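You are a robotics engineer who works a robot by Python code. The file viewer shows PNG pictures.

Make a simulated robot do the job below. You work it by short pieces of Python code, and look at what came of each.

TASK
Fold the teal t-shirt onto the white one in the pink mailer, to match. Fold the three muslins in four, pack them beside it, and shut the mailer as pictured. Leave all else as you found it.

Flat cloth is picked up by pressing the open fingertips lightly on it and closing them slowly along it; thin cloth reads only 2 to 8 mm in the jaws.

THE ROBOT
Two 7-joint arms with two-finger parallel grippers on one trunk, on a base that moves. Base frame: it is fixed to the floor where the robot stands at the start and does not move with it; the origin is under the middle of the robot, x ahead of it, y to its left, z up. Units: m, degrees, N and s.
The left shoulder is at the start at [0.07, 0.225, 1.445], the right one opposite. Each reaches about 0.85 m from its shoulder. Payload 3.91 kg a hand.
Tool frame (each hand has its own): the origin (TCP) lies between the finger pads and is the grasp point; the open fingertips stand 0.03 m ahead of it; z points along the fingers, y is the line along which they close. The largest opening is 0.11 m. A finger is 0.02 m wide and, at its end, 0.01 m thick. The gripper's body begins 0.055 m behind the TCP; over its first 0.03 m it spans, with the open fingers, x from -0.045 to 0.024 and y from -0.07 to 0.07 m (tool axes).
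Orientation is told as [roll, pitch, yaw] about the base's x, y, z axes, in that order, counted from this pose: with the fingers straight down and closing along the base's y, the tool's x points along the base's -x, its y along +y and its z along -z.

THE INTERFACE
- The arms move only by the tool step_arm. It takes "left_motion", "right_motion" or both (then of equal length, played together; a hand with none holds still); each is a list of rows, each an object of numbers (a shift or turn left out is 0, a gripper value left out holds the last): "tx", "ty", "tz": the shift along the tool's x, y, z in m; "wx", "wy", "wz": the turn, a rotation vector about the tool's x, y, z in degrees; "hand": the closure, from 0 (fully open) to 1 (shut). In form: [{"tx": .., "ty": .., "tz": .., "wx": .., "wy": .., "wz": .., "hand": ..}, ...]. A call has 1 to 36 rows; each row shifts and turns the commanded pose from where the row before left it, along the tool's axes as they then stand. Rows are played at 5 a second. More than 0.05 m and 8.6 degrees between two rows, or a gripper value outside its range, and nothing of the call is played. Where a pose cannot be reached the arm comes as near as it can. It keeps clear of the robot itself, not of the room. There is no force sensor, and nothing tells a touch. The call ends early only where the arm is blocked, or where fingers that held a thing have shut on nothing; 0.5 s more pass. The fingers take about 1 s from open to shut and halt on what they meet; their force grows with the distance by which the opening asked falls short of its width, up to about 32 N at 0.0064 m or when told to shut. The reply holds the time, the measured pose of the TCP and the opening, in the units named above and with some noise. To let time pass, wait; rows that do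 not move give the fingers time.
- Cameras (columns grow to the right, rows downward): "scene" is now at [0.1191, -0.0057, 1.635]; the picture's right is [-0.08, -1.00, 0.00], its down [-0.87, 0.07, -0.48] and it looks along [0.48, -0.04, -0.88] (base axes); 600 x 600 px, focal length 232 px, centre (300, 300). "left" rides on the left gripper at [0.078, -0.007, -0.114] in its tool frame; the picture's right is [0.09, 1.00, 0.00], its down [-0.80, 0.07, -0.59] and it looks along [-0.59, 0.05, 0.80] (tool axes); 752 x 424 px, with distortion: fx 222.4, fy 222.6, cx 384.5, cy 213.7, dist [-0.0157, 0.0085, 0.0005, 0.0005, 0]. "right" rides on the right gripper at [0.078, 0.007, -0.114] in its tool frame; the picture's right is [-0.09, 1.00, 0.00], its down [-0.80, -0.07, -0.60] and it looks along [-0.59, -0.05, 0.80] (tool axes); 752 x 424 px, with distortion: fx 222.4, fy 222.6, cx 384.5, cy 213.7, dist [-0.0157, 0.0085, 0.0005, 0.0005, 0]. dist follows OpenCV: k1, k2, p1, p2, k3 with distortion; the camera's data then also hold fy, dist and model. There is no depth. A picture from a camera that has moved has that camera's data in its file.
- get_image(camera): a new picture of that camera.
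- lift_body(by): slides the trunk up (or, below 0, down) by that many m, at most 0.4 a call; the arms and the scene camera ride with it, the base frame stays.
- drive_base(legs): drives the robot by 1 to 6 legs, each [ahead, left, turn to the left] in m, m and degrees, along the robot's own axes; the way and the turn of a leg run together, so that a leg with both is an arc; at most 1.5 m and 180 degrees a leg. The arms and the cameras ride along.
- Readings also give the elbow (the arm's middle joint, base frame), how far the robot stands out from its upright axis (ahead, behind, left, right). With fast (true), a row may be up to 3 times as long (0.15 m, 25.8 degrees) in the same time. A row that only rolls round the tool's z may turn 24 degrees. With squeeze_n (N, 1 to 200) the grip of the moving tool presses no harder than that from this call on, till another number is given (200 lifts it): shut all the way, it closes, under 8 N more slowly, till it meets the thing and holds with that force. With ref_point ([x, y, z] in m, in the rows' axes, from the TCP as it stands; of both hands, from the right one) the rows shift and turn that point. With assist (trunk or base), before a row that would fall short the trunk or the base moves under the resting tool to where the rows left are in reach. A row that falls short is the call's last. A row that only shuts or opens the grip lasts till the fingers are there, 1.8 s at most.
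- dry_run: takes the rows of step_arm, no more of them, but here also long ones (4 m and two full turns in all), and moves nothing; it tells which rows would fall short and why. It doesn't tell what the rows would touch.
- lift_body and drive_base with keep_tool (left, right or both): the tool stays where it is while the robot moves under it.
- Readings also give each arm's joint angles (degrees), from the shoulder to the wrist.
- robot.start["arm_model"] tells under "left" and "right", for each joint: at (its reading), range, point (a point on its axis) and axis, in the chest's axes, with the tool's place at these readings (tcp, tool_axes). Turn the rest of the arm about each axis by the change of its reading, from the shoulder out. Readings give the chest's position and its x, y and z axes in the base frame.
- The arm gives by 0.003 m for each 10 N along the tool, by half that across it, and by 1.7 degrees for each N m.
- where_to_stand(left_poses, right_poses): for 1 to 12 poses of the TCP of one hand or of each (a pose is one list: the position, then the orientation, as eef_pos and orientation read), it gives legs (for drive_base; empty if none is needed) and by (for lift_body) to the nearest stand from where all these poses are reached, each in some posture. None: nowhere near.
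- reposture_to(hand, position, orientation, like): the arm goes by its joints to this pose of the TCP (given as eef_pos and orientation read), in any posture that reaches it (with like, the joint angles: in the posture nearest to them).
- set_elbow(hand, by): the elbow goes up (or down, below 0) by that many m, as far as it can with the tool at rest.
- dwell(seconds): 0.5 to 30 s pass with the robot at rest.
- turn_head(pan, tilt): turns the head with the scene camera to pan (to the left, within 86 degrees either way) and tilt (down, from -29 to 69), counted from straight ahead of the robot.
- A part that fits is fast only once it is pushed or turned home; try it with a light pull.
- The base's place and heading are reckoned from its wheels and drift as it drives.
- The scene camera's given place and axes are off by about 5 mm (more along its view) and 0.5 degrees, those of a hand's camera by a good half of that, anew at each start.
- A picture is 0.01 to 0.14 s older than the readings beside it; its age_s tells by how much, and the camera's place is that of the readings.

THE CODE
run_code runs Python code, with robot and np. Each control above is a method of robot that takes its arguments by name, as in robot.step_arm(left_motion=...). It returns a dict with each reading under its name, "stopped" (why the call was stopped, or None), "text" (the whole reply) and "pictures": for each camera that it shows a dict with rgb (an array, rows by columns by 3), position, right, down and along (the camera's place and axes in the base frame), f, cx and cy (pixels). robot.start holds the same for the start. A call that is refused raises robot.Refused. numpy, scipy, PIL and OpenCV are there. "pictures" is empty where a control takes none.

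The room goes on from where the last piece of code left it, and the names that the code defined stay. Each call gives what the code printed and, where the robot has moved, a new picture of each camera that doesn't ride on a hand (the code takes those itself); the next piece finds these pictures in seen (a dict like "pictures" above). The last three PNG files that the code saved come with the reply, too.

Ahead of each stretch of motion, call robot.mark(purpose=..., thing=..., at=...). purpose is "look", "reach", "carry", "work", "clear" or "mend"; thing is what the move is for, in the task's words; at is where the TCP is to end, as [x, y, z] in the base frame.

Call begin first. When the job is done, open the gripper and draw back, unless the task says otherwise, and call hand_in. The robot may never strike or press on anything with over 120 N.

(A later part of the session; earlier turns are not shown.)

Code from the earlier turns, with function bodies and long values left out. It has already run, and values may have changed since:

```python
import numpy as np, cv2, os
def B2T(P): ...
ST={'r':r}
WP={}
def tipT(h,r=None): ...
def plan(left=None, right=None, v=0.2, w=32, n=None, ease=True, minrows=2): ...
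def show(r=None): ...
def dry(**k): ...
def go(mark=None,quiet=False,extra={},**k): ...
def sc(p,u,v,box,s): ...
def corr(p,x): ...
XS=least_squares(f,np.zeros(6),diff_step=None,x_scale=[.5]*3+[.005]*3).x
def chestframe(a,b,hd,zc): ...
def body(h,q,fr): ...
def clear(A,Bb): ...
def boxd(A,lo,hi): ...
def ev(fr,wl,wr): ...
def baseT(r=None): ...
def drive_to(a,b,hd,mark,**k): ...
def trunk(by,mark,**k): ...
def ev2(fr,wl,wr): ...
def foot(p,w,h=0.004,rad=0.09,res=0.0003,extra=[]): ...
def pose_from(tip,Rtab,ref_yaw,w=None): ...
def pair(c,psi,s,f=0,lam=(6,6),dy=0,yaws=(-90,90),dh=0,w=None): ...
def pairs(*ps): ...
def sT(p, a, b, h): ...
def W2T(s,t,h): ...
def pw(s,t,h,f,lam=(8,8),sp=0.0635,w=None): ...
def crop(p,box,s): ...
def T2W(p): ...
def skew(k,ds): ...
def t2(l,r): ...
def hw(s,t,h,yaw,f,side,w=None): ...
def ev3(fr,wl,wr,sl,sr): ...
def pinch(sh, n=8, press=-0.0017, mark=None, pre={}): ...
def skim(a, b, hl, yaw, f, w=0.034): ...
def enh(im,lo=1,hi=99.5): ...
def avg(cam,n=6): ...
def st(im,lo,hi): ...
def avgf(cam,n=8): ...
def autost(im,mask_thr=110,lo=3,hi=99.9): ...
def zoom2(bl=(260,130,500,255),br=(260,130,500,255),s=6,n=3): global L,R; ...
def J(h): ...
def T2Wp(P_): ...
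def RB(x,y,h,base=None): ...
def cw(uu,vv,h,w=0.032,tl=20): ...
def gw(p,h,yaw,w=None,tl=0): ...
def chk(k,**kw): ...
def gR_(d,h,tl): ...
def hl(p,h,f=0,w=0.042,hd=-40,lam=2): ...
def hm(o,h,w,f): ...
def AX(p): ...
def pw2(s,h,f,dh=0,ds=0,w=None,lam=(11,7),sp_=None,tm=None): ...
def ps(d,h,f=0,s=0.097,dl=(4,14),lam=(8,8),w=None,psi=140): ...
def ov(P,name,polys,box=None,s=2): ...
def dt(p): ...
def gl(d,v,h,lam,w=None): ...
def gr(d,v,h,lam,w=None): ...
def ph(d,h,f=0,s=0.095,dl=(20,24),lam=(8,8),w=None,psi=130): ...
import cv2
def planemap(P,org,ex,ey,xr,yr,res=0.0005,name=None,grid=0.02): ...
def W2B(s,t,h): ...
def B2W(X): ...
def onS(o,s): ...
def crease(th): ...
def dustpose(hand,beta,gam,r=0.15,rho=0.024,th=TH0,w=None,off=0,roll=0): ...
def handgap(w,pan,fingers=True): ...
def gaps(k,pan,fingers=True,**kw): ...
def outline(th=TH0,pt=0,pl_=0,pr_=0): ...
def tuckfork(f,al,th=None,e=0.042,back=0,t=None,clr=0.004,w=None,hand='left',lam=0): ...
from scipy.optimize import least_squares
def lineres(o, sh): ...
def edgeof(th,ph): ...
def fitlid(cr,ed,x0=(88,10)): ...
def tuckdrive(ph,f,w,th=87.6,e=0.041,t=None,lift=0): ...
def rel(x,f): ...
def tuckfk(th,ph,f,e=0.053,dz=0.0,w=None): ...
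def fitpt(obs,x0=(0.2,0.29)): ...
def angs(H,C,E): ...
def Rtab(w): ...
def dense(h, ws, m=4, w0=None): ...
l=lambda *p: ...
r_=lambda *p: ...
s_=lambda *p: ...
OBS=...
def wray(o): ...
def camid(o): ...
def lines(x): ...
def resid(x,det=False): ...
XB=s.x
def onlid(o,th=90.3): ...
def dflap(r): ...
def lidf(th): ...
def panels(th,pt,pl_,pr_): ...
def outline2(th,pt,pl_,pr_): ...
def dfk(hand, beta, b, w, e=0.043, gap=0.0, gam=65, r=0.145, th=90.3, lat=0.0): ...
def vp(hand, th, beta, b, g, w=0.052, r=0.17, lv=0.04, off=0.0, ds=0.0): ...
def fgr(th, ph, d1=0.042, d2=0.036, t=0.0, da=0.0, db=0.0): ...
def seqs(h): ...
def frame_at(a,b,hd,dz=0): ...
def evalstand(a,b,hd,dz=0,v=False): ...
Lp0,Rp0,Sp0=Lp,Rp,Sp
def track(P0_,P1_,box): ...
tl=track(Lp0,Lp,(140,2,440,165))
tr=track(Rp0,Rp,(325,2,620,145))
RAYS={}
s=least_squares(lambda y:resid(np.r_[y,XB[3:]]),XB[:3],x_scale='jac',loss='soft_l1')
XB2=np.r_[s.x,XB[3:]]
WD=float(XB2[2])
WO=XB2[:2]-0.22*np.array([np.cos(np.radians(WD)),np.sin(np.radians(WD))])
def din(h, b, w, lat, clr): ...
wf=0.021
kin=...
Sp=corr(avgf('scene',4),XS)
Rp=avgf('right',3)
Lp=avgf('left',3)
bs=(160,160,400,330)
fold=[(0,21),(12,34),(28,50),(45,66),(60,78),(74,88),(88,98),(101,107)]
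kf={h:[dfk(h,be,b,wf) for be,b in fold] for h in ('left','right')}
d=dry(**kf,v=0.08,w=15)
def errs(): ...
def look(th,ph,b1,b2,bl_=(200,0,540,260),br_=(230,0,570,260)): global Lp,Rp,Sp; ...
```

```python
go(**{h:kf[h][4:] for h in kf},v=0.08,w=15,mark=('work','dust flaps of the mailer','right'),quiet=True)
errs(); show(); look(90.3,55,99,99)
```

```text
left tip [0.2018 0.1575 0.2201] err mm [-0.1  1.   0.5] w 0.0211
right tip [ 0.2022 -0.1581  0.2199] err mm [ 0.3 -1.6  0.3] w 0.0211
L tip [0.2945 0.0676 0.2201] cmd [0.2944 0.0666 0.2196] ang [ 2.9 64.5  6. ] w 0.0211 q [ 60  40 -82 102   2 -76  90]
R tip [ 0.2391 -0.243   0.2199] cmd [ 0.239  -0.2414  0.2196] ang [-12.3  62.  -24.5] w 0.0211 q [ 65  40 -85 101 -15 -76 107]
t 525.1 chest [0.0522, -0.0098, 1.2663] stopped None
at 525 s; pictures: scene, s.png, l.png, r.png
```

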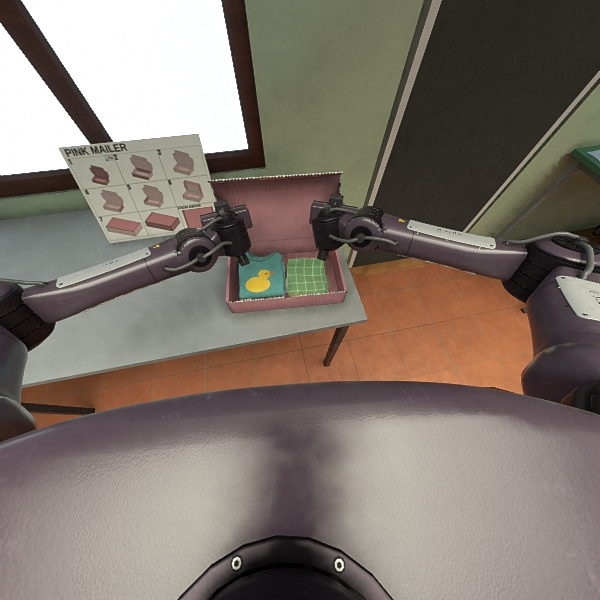

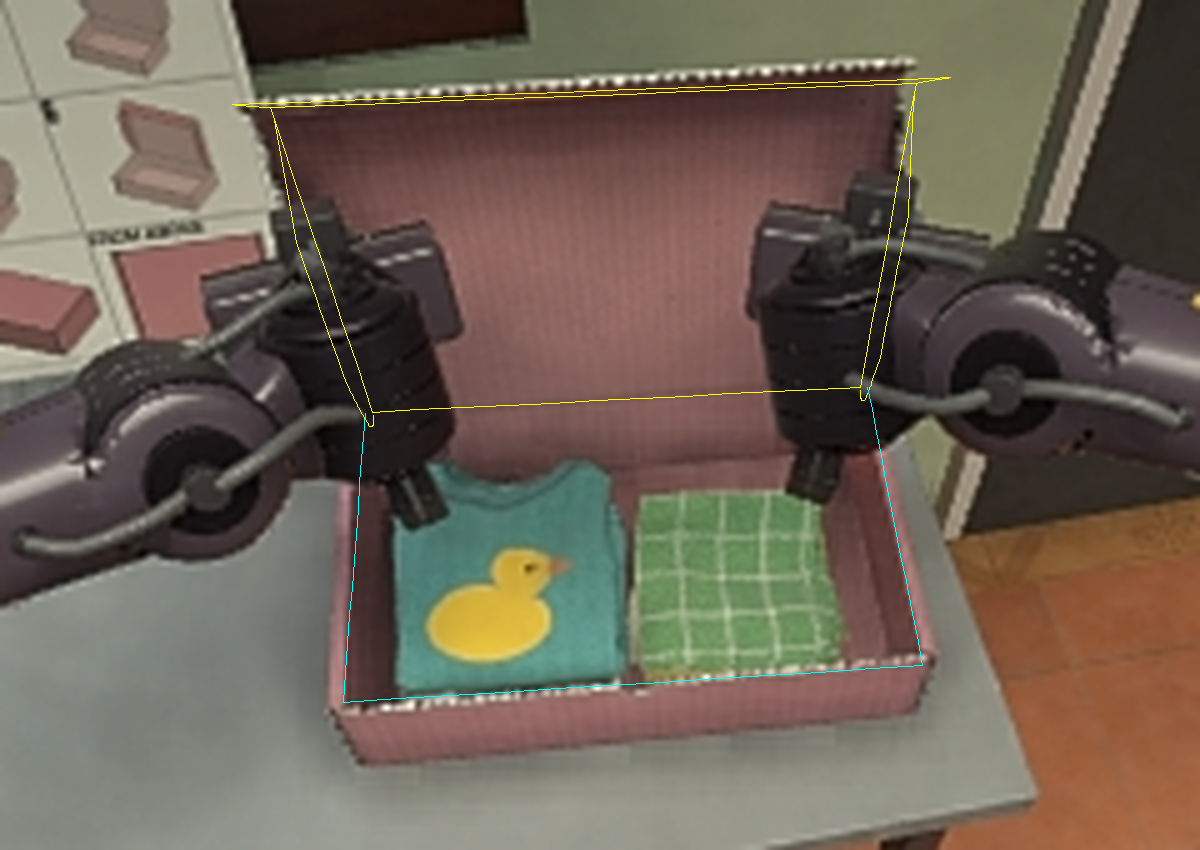

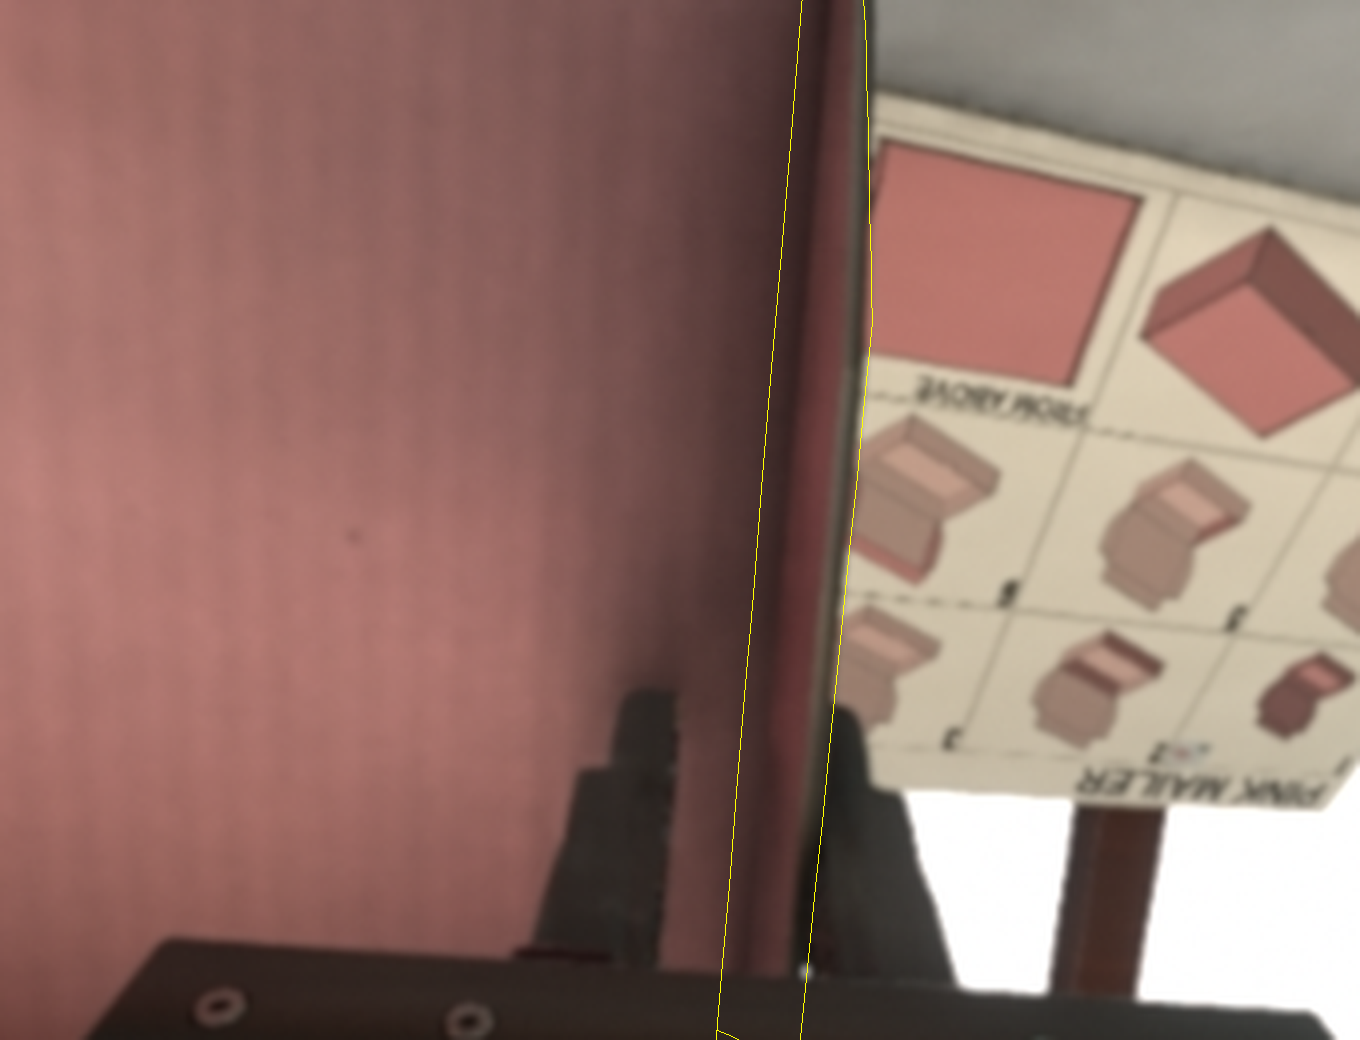

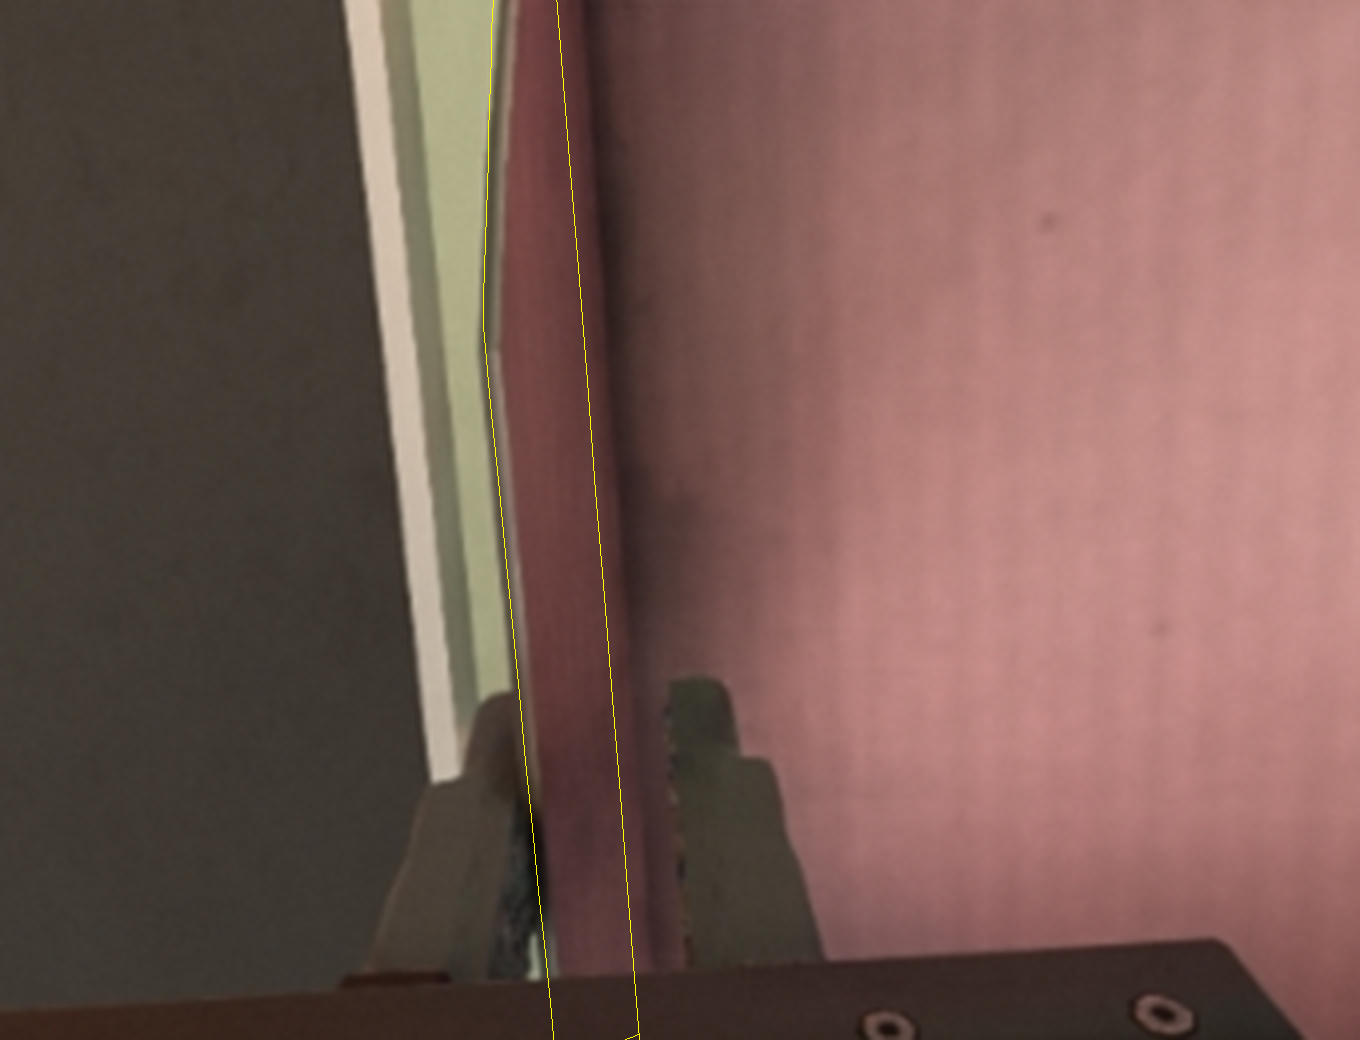

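```python
back=[(85,96,0.024,0.043),(65,81,0.029,0.043),(43,64,0.036,0.042)]
kb={h:[dfk(h,be,b,w,e=e) for be,b,w,e in back] for h in ('left','right')}
d=dry(**kb,v=0.1,w=22)
if 'every row' in d['text']:
    go(**kb,v=0.1,w=22,mark=('clear','dust flaps of the mailer','right'),quiet=True)
    errs(); look(90.3,55,52,52)
```

```text
rows 11 every row is in reach
left tip [0.2083 0.1802 0.2197] err mm [0.1 0.7 0.1] w 0.0359
right tip [ 0.2088 -0.1808  0.2195] err mm [ 0.6 -1.3 -0.1] w 0.0355
at 528 s; pictures: scene, s.png, l.png, r.png
```

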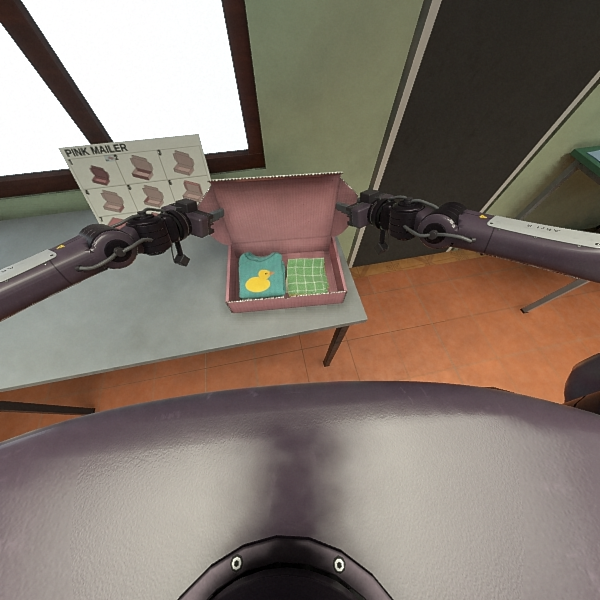

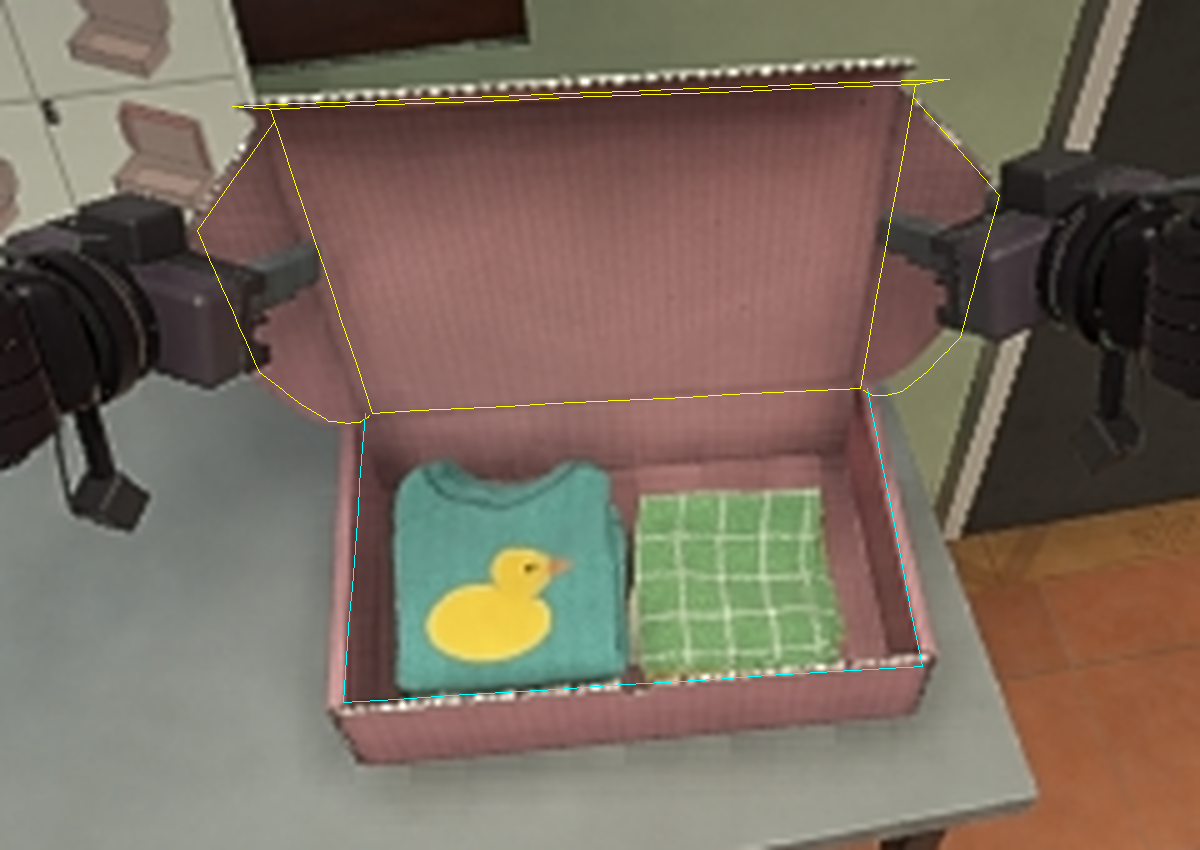

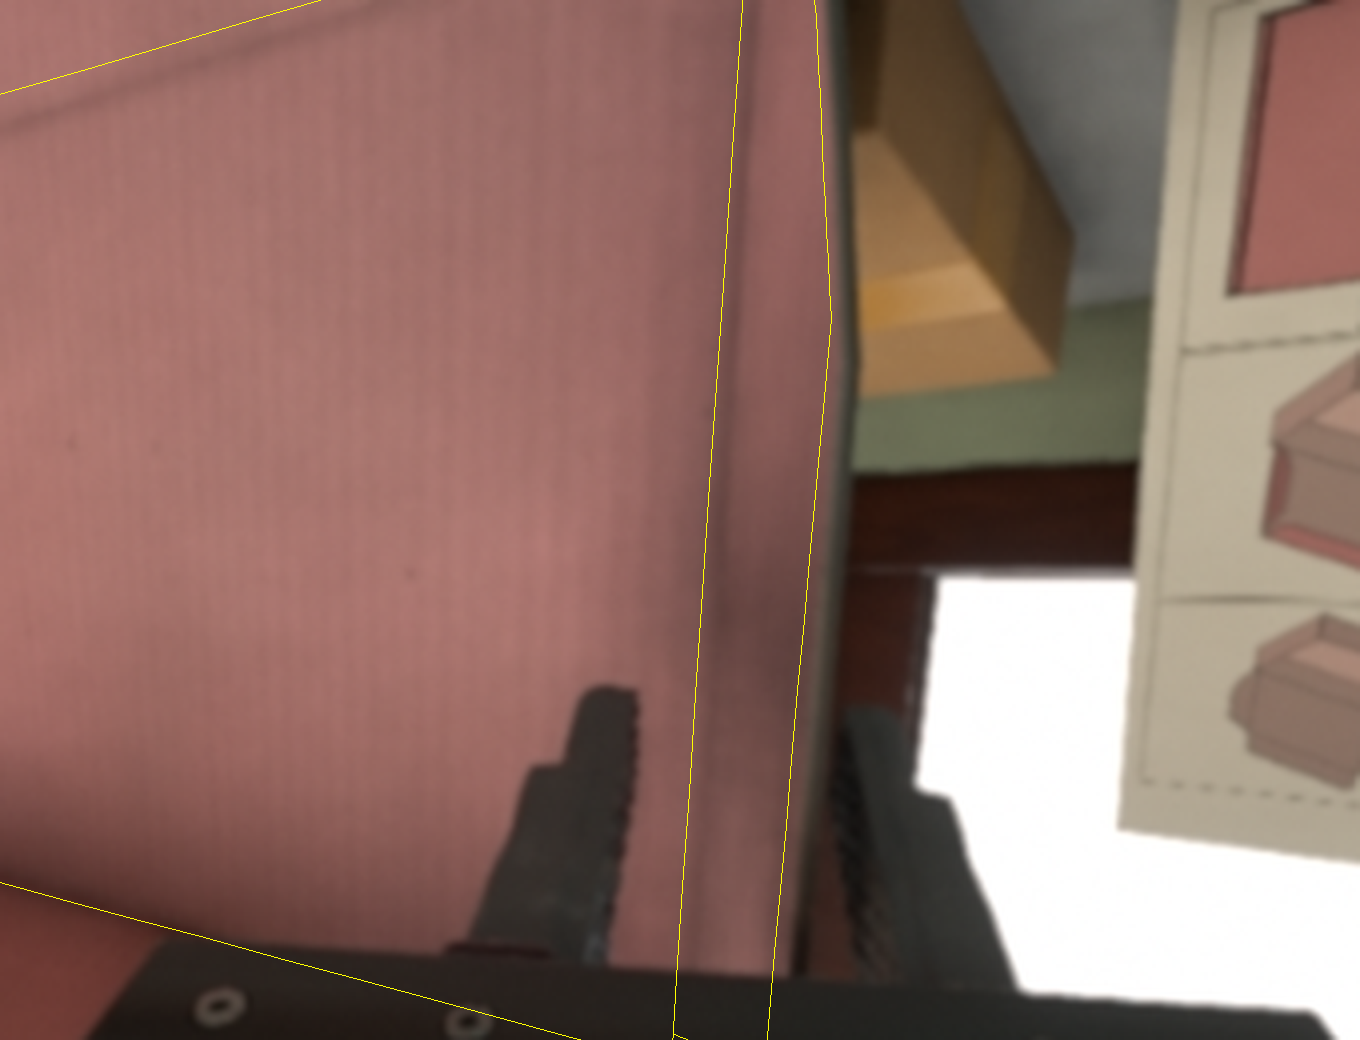

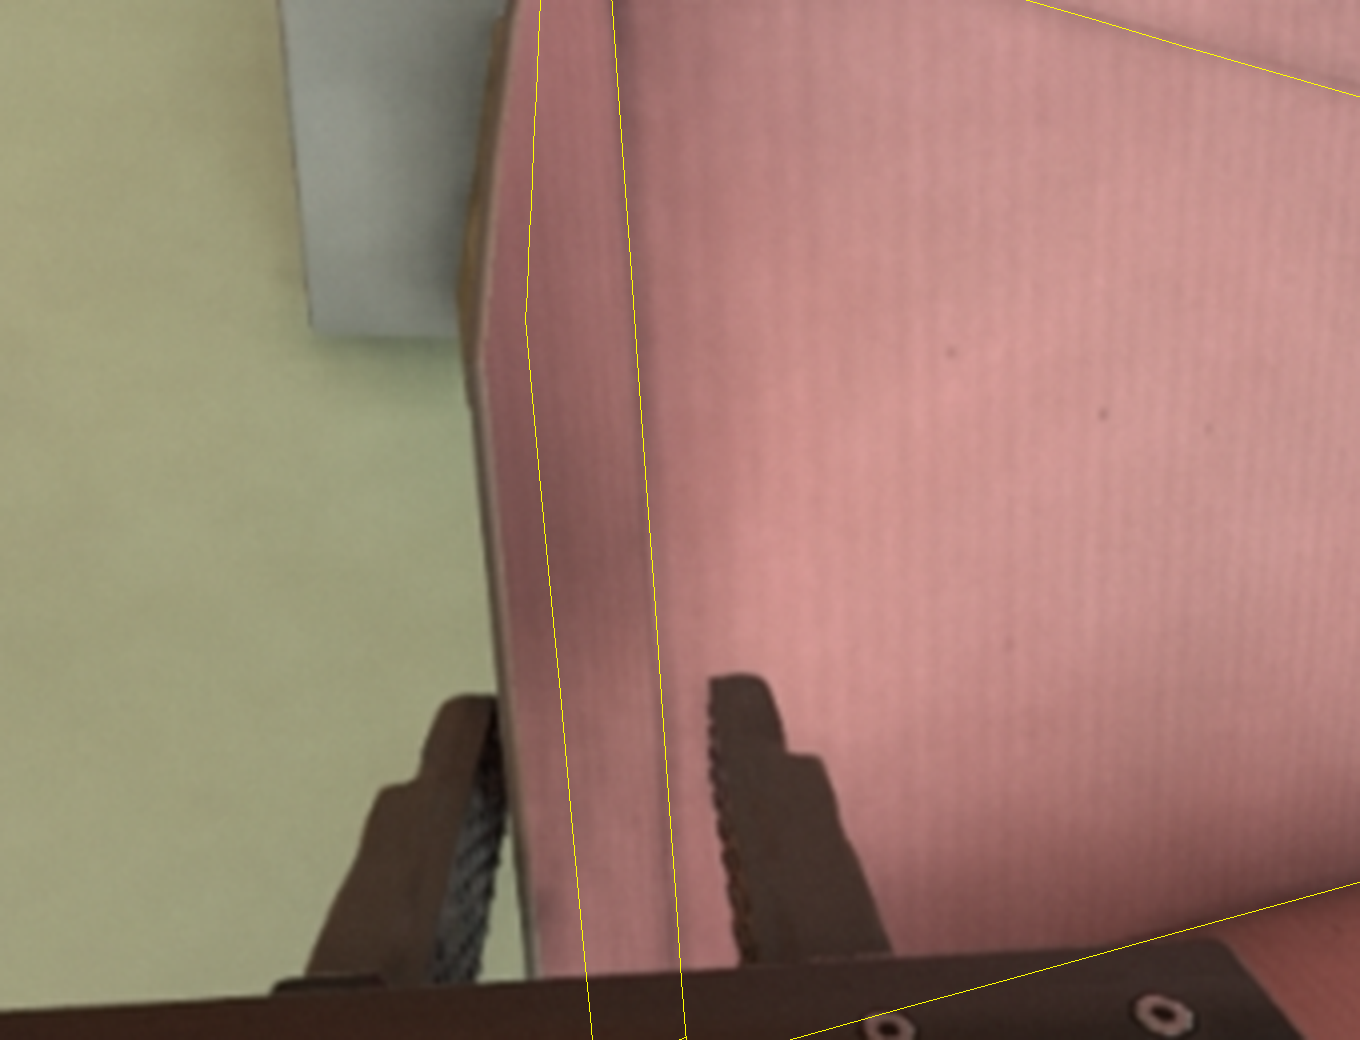

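```python
def around(h):
    a=dfk(h,45,60,0.042,e=-0.022); 
    b_=vp(h,91,47,35,35,w=0.05,r=0.158,lv=0.088,off=0.022)
    c=vp(h,91,47,12,43,w=0.052,r=0.165,lv=0.05,off=0.018)
    return dense(h,[a,b_,c],3)
ka={h:around(h) for h in ('left','right')}
for x in ka['right']: print(T2W(x[:3]),np.round(x[3:],3))
d=dry(**ka,v=0.12,w=30)
o=plan(**ka,v=0.12,w=30)
for be in (44,50):
    for h in o:
        print(h,be,[ (round(v[0],3),v[1]) for v in (handgap(q,{'d':panels(91,55,be,be)['dl' if h=='left' else 'dr']})['d'] for q in o[h][1])])
gaps(ka,panels(91,55,47,47),v=0.12,w=30)
```

```text
[ 0.1748 -0.1876  0.2196] [7.3740e+00 6.3707e+01 1.5511e+01 3.8000e-02]
[ 0.1538 -0.1967  0.2197] [7.9850e+00 6.3539e+01 1.6708e+01 4.0000e-02]
[ 0.1473 -0.2053  0.2199] [8.6020e+00 6.3356e+01 1.7904e+01 4.2000e-02]
[ 0.1591 -0.2241  0.2227] [1.4521e+01 5.8162e+01 2.4374e+01 4.5000e-02]
[ 0.1821 -0.2503  0.2283] [2.1428e+01 5.1931e+01 3.0263e+01 4.8000e-02]
[ 0.2018 -0.2623  0.2328] [29.514 44.484 35.381  0.05 ]
[ 0.2143 -0.2579  0.2356] [38.527 37.567 38.855  0.051]
[ 0.2249 -0.247   0.2378] [48.432 29.706 41.376  0.052]
[ 0.2329 -0.2255  0.2393] [5.9019e+01 2.1131e+01 4.2786e+01 5.2000e-02]
rows 13 every row is in reach
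left 44 [(0.0, 'f+'), (0.0, 'f+'), (0.007, 'f+'), (0.021, 'f+'), (0.027, 'f+'), (0.021, 'f-'), (0.019, 'f-'), (0.023, 'f-'), (0.026, 'f-'), (0.026, 'f-'), (0.023, 'f-'), (0.018, 'f-'), (0.014, 'f-')]
right 44 [(0.0, 'f-'), (0.0, 'f-'), (0.01, 'f-'), (0.019, 'f-'), (0.025, 'f-'), (0.02, 'f+'), (0.02, 'f+'), (0.024, 'f+'), (0.025, 'f+'), (0.025, 'f+'), (0.022, 'f+'), (0.018, 'f+'), (0.014, 'f+')]
left 50 [(0.005, 'g+'), (0.0, 'f+'), (0.005, 'f+'), (0.023, 'f+'), (0.026, 'f-'), (0.019, 'f-'), (0.02, 'f-'), (0.028, 'f-'), (0.032, 'f-'), (0.033, 'f-'), (0.03, 'f-'), (0.024, 'f-'), (0.019, 'f-')]
right 50 [(0.006, 'g-'), (0.002, 'f-'), (0.008, 'f-'), (0.021, 'f-'), (0.025, 'f+'), (0.018, 'f+'), (0.021, 'f+'), (0.029, 'f+'), (0.031, 'f+'), (0.031, 'f+'), (0.029, 'f+'), (0.024, 'f+'), (0.019, 'f+')]
left 13 {'lid': (0.0304, 'f-', 0), 'tuck': (0.0543, 'rail', 0), 'dl': (0.0, 'f+', 1), 'dr': (0.3192, 'f-', 0), 'box': (0.1136, 'cam', 0)}
right 13 {'lid': (0.0303, 'f+', 0), 'tuck': (0.0548, 'rail', 0), 'dl': (0.3208, 'f+', 0), 'dr': (0.0, 'f-', 1), 'box': (0.1142, 'cam', 0)}
at 528 s; pictures: scene
```

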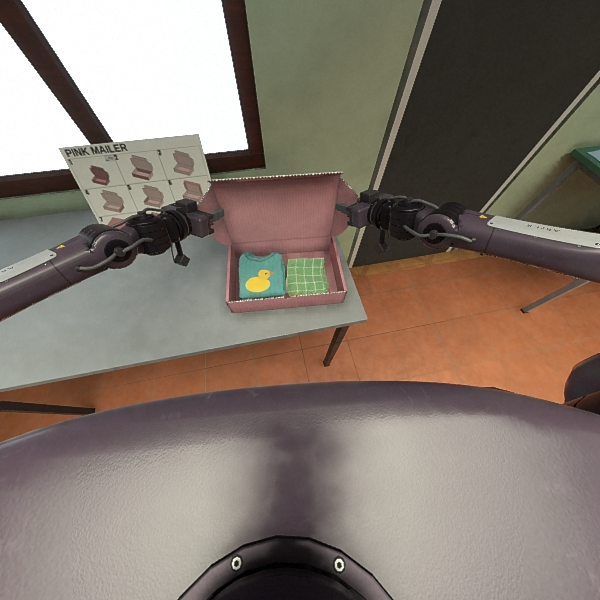

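```python
def around(h):
    a0=dfk(h,39,62,0.042,e=0.014); a=dfk(h,38,56,0.045,e=-0.016)
    b_=vp(h,91,47,33,35,w=0.05,r=0.158,lv=0.084,off=0.02)
    c=vp(h,91,47,12,43,w=0.052,r=0.165,lv=0.05,off=0.018)
    return dense(h,[a0,a,b_,c],3)
ka={h:around(h) for h in ('left','right')}
d=dry(**ka,v=0.12,w=30)
o=plan(**ka,v=0.12,w=30); mn=1
for be in (44,50):
    for h in o:
        g_=[round(handgap(q,{'d':panels(91,55,be,be)['dl' if h=='left' else 'dr']})['d'][0],3) for q in o[h][1]]; print(h,be,g_); mn=min(mn,min(g_))
if 'every row' in d['text'] and mn>=0.002:
    go(**ka,v=0.12,w=30,mark=('reach','dust flaps of the mailer','right'),quiet=True)
    errs(); look(91,55,47,47,(180,0,560,280),(210,0,590,280))
```

```text
rows 12 every row is in reach
left 44 [0.004, 0.006, 0.01, 0.021, 0.02, 0.014, 0.018, 0.022, 0.023, 0.021, 0.018, 0.014]
right 44 [0.004, 0.007, 0.011, 0.02, 0.019, 0.015, 0.019, 0.021, 0.022, 0.021, 0.018, 0.014]
left 50 [0.011, 0.013, 0.015, 0.025, 0.015, 0.015, 0.022, 0.028, 0.029, 0.028, 0.024, 0.019]
right 50 [0.011, 0.013, 0.015, 0.024, 0.014, 0.015, 0.023, 0.027, 0.028, 0.027, 0.023, 0.019]
left tip [0.2326 0.2253 0.2386] err mm [-0.3 -0.2 -0.7] w 0.0499
right tip [ 0.2339 -0.2263  0.2396] err mm [ 1.  -0.8  0.3] w 0.0503
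at 531 s; pictures: scene, s.png, l.png, r.png
```

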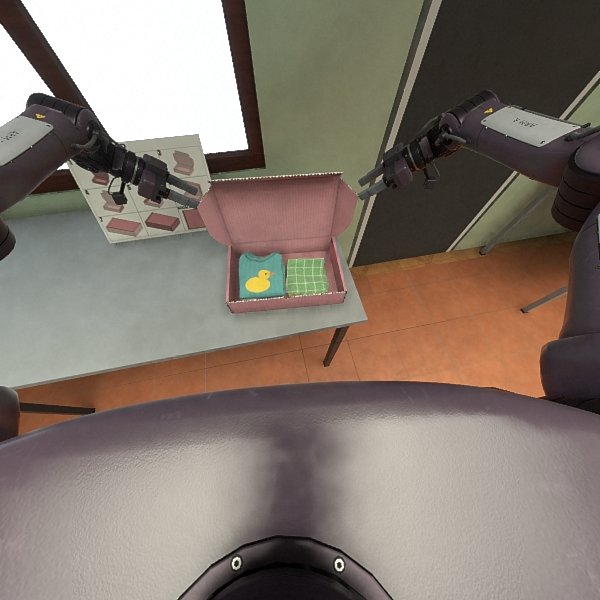

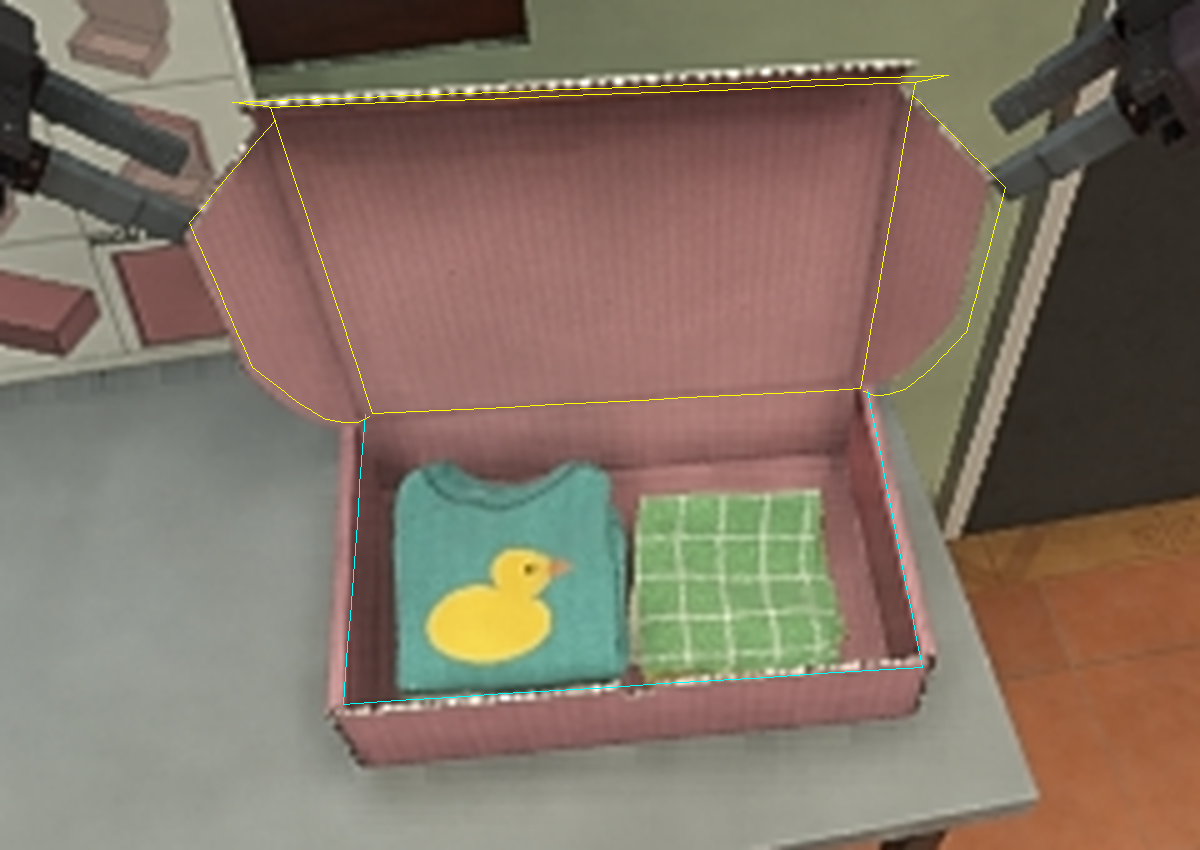

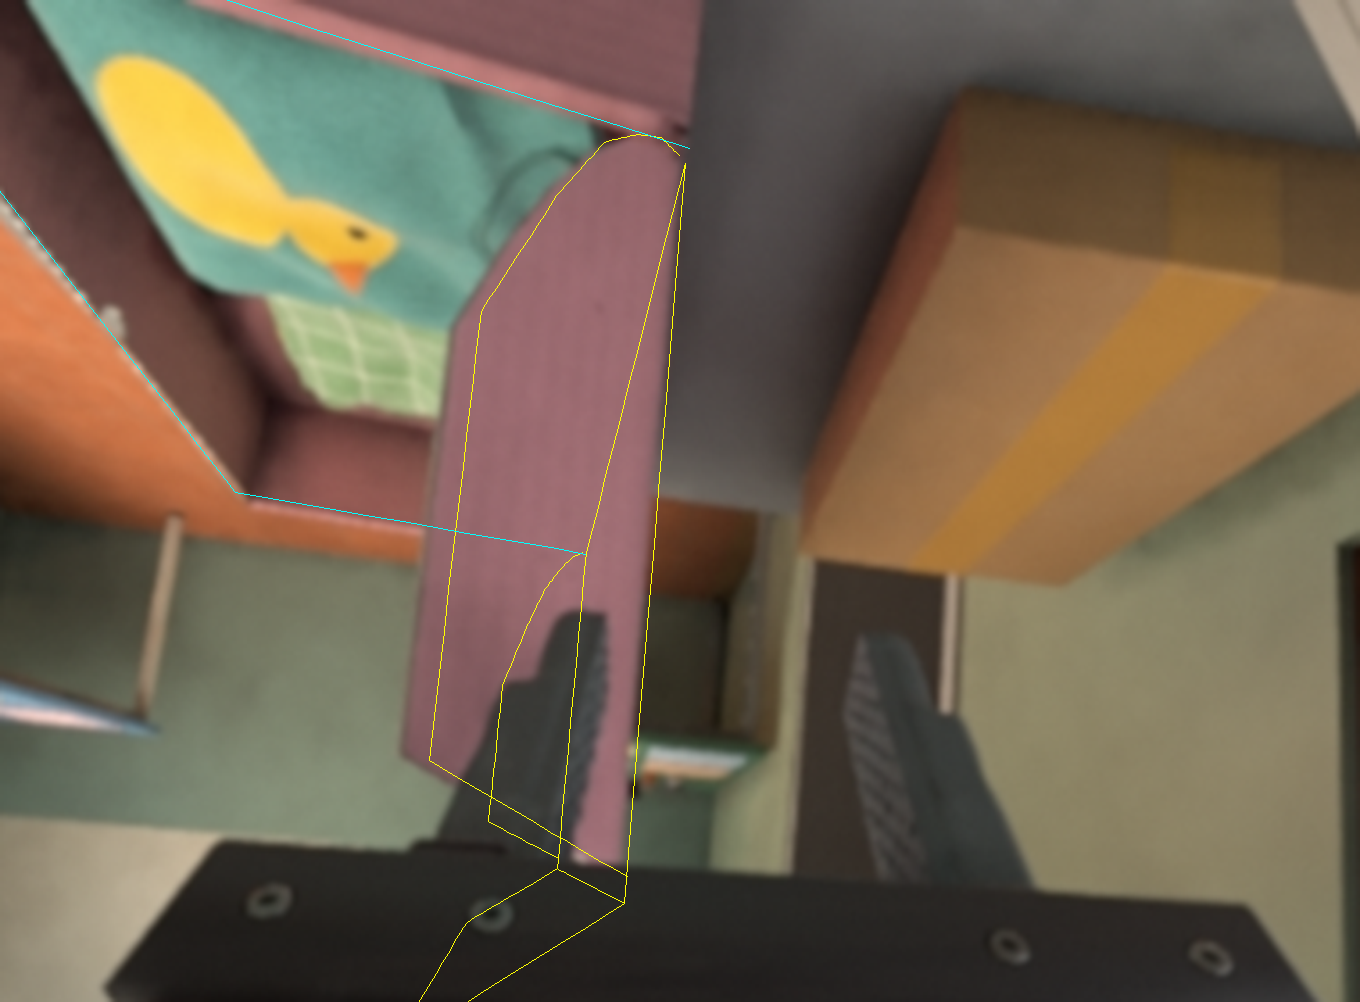

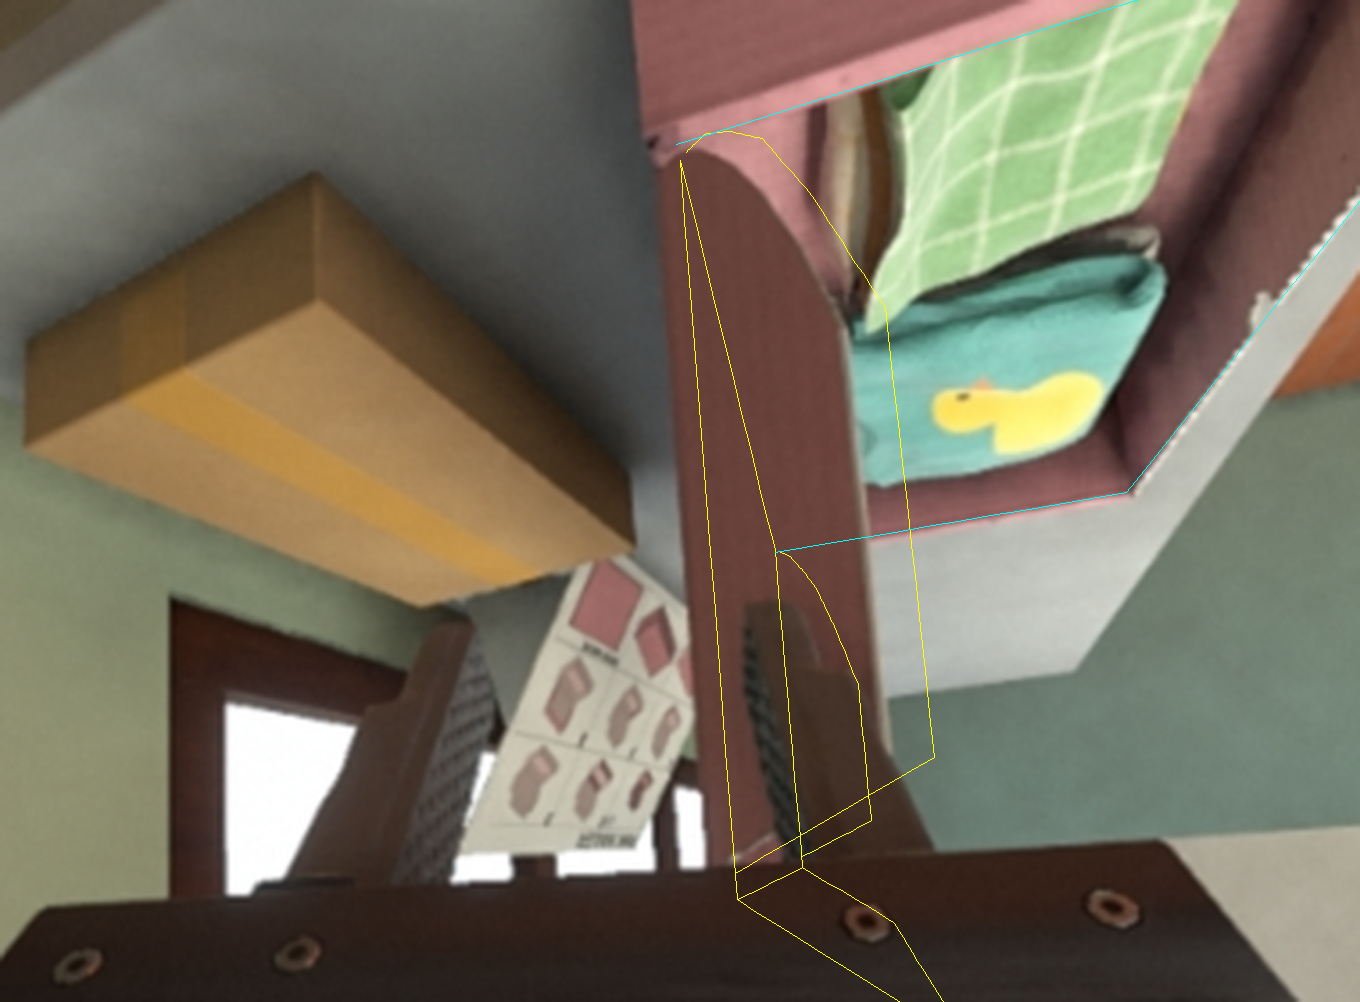

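```python
def mk(P,box,s): return lambda *p:[sc(P,u,v,box,s) for u,v in p]
def camray(o,ci):
    c,d=wray(o); P=o[0]; M=np.array([np.array(B2T(np.array(P['position'])+np.array(P[k])),float)-np.array(B2T(np.array(P['position'])),float) for k in ('right','down','along')]).T
    return ci,c,d,M
def epoch(obs,cams):
    return {k:[camray(o,[i for i,P in enumerate(cams) if P is o[0]][0]) for o in v] for k,v in obs.items()}
def lines2(sh,st):
    x=np.r_[st[:3],sh[:5],st[3],sh[5:8],st[4:7],sh[8]]; Ls=lines(x)
    yaw,th=np.radians(st[2]),np.radians(st[3]); es=np.array([np.cos(yaw),np.sin(yaw),0]); et=np.array([-es[1],es[0],0]); nn=-np.sin(th)*es-np.cos(th)*np.array([0,0,1.])
    Ls['dcl_o']=(Ls['dcl'][0]-0.0025*nn+0.001*et,Ls['dcl'][1]); Ls['dcr_o']=(Ls['dcr'][0]-0.0025*nn-0.001*et,Ls['dcr'][1]); Ls['tc_o']=(Ls['tc'][0]-0.0025*nn,et)
    return Ls
def res_ep(E,sh,st,cc,det=False):
    Ls=lines2(sh,st); out=[]; D={}
    for k,rs in E.items():
        p,u=Ls[k]; D[k]=[]
        for ci,c,d,M in rs:
            c=c+M@cc[ci,:3]; d=d+np.cross(M@cc[ci,3:],d); n=np.cross(d,u); n/=np.linalg.norm(n); e=(p-c)@n
            out.append(e/(0.0013 if ci==2 else 0.0009)); D[k].append(float(round(e*1000,1)))
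    return D if det else out
E0=epoch(OBS,(Lp0,Rp0,Sp0))
l=mk(Lp,(180,0,560,280),1360/380); r_=mk(Rp,(210,0,590,280),1360/380); s_=mk(Sp,bs,5)
OBS1={'rlo':l((260,0),(450,55),(660,118))+s_((344,440),(330,700)),'rli':l((185,2),(400,68),(640,135))+r_((880,538),(1125,495)),'vl':l((702,10),(692,125)),
 'dcl_o':l((680,170),(655,450),(630,800)),'del':l((453,330),(429,540),(406,745))+s_((188,228),(245,362)),
 'front':l((0,205),(130,365),(240,500))+r_((1358,198),(1240,350),(1137,490))+s_((360,710),(600,688),(900,662)),
 'rri':l((255,503),(420,530))+r_((1140,5),(930,68),(700,140)),'rro':r_((1035,0),(850,62),(680,122))+s_((878,400),(934,650)),'vr':r_((631,10),(645,135)),
 'dcr_o':r_((660,190),(683,520),(708,850)),'der':r_((849,340),(868,550),(886,740))+s_((988,182),(950,320)),
 'te':s_((300,99),(600,80),(880,65)),'dcl':s_((290,200),(350,370)),'dcr':s_((888,150),(858,360))}
E1=epoch(OBS1,(Lp,Rp,Sp))
sg_=np.array([[.002]*3+[.004]*3]*2+[[.003]*3+[.005]*3])
def unp(x): return x[:9],x[9:16],x[16:23],x[23:].reshape(3,6)
def rr(x):
    sh,s0,s1,cc=unp(x); return np.r_[res_ep(E0,sh,s0,cc),res_ep(E1,sh,s1,cc),(cc/sg_).ravel(),s0[4]/3,s0[5]/3,(s1[6]-s0[6])/1.5,(s1[3]-s0[3])/1.5]
x0=np.r_[XB[3:8],XB[9:12],XB[15], XB[:3],90.3,0,0,55, XB2[:3],90.3,48,46,55,np.zeros(18)]
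s=least_squares(rr,x0,x_scale='jac',loss='soft_l1'); SH,S0,S1,CC=unp(s.x); sd=np.sqrt(np.diag(np.linalg.inv(s.jac.T@s.jac)))
print(dict(zip('hh hr Wi Tw A LL Hd Fd FD'.split(),SH.round(4).tolist())),sd[:9].round(4)); print(S0.round(4)); print(S1.round(4),sd[16:23].round(4)); print(CC.round(4)); print(res_ep(E1,SH,S1,CC,True))
```

```text
{'hh': 0.0731, 'hr': 0.0732, 'Wi': 0.1704, 'Tw': 0.009, 'A': 0.221, 'LL': 0.2188, 'Hd': 0.1646, 'Fd': 0.0648, 'FD': 0.0656} [0.0025 0.0023 0.001  0.0007 0.0014 0.0016 0.0009 0.0008 0.001 ]
[ 2.83200e-01 -8.46000e-02 -9.83660e+00  9.01402e+01 -1.30920e+00
  4.28800e-01  5.39582e+01]
[ 2.85500e-01 -8.56000e-02 -8.81220e+00  9.10965e+01  5.09469e+01
  4.54375e+01  5.17656e+01] [1.6000e-03 9.0000e-04 1.9690e-01 2.7910e-01 1.3118e+00 1.3428e+00
 1.4767e+00]
[[-0.0009 -0.0013 -0.0064  0.0035  0.0093  0.0002]
 [ 0.0024 -0.001   0.0038  0.0028 -0.0017 -0.0013]
 [ 0.0006  0.0008 -0.0003  0.0007 -0.0021  0.0046]]
{'rlo': [-1.5, -0.6, -0.2, -0.4, -0.0], 'rli': [-0.1, -0.1, 1.1, -0.1, 0.4], 'vl': [0.1, 0.5], 'dcl_o': [-0.6, -1.3, -0.4], 'del': [-0.1, 0.1, 0.3, -1.1, 0.2], 'front': [0.6, 0.9, 0.8, -0.2, -1.1, -0.2, -0.3, -0.7, -0.2], 'rri': [-0.5, 0.0, 1.9, 0.2, -0.8], 'rro': [0.3, -0.2, 0.1, -0.9, 1.2], 'vr': [-1.2, -0.3], 'dcr_o': [0.7, 0.6, 1.1], 'der': [0.1, -0.4, -0.5, 2.8, 4.8], 'te': [-0.1, -0.7, -0.1], 'dcl': [-0.1, -0.7], 'dcr': [0.9, -1.6]}
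at 531 s; pictures: none, as the robot has not moved
```

```python
def setframe(a,b,yaw):
    global WD,WO
    WD=float(yaw); WO=np.array([a,b])-0.22*np.array([np.cos(np.radians(WD)),np.sin(np.radians(WD))])
setframe(0.2852,-0.0862,-8.85); HG=np.array([0.22,0.074]); FDd=0.065
push=[(91,48,6,45),(91,62,3,46),(90.5,80,-1,47),(89.5,99,-5,47)]
kp={h:[vp(h,*x,w=0.050,r=0.165,lv=0.042) for x in push] for h in ('left','right')}
for h in kp:
    for x,p_ in zip(kp[h],push): print(h,T2W(x[:3]),np.round(x[3:],3),{k:(round(v[0],4),v[1]) for k,v in handgap(x,panels(p_[0],53,p_[1],p_[1])).items() if k in ('lid','tuck','dl' if h=='left' else 'dr')})
d=dry(**kp,v=0.03,w=12)
```

```text
left [0.2254 0.2039 0.2389] [-9.4015e+01 -3.8260e+00 -4.4776e+01  5.0000e-02] {'lid': (0.0364, 'f-'), 'tuck': (0.0572, 'g-'), 'dl': (0.0, 'f-')}
left [0.2173 0.1954 0.2391] [-9.8084e+01 -6.5940e+00 -4.3560e+01  5.0000e-02] {'lid': (0.0316, 'f+'), 'tuck': (0.0516, 'g+'), 'dl': (0.0, 'f-')}
left [0.2082 0.1808 0.2391] [-1.03338e+02 -9.54700e+00 -4.21410e+01  5.00000e-02] {'lid': (0.0143, 'f+'), 'tuck': (0.037, 'g+'), 'dl': (0.0005, 'f-')}
left [0.2022 0.164  0.2389] [-1.08652e+02 -1.21040e+01 -4.15410e+01  5.00000e-02] {'lid': (0.0082, 'f+'), 'tuck': (0.0238, 'g+'), 'dl': (0.0006, 'f-')}
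right [ 0.2254 -0.2039  0.2389] [6.9395e+01 1.3421e+01 4.3266e+01 5.0000e-02] {'lid': (0.0364, 'f+'), 'tuck': (0.0572, 'g+'), 'dr': (0.0, 'f+')}
right [ 0.2173 -0.1954  0.2391] [7.3700e+01 1.0255e+01 4.2983e+01 5.0000e-02] {'lid': (0.0316, 'f-'), 'tuck': (0.0516, 'g-'), 'dr': (0.0, 'f+')}
right [ 0.2082 -0.1808  0.2391] [7.9311e+01 6.7730e+00 4.2578e+01 5.0000e-02] {'lid': (0.0143, 'f-'), 'tuck': (0.037, 'g-'), 'dr': (0.0005, 'f+')}
right [ 0.2022 -0.164   0.2389] [8.4750e+01 4.0720e+00 4.2803e+01 5.0000e-02] {'lid': (0.0082, 'f-'), 'tuck': (0.0238, 'g-'), 'dr': (0.0006, 'f+')}
rows 14 every row is in reach
at 531 s; pictures: scene
```

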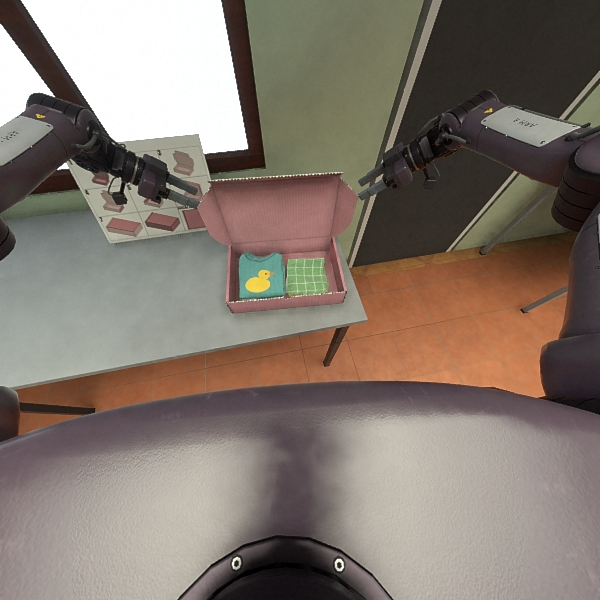

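```python
go(**kp,v=0.03,w=12,mark=('work','dust flaps of the mailer','right'),quiet=True)
errs(); look(89.5,53,97,97,(180,0,560,280),(210,0,590,280))
```

```text
left tip [0.2023 0.1697 0.2386] err mm [ 0.1  5.7 -0.3] w 0.0499
right tip [ 0.2036 -0.1707  0.2398] err mm [ 1.4 -6.7  0.9] w 0.0503
at 535 s; pictures: scene, s.png, l.png, r.png
```

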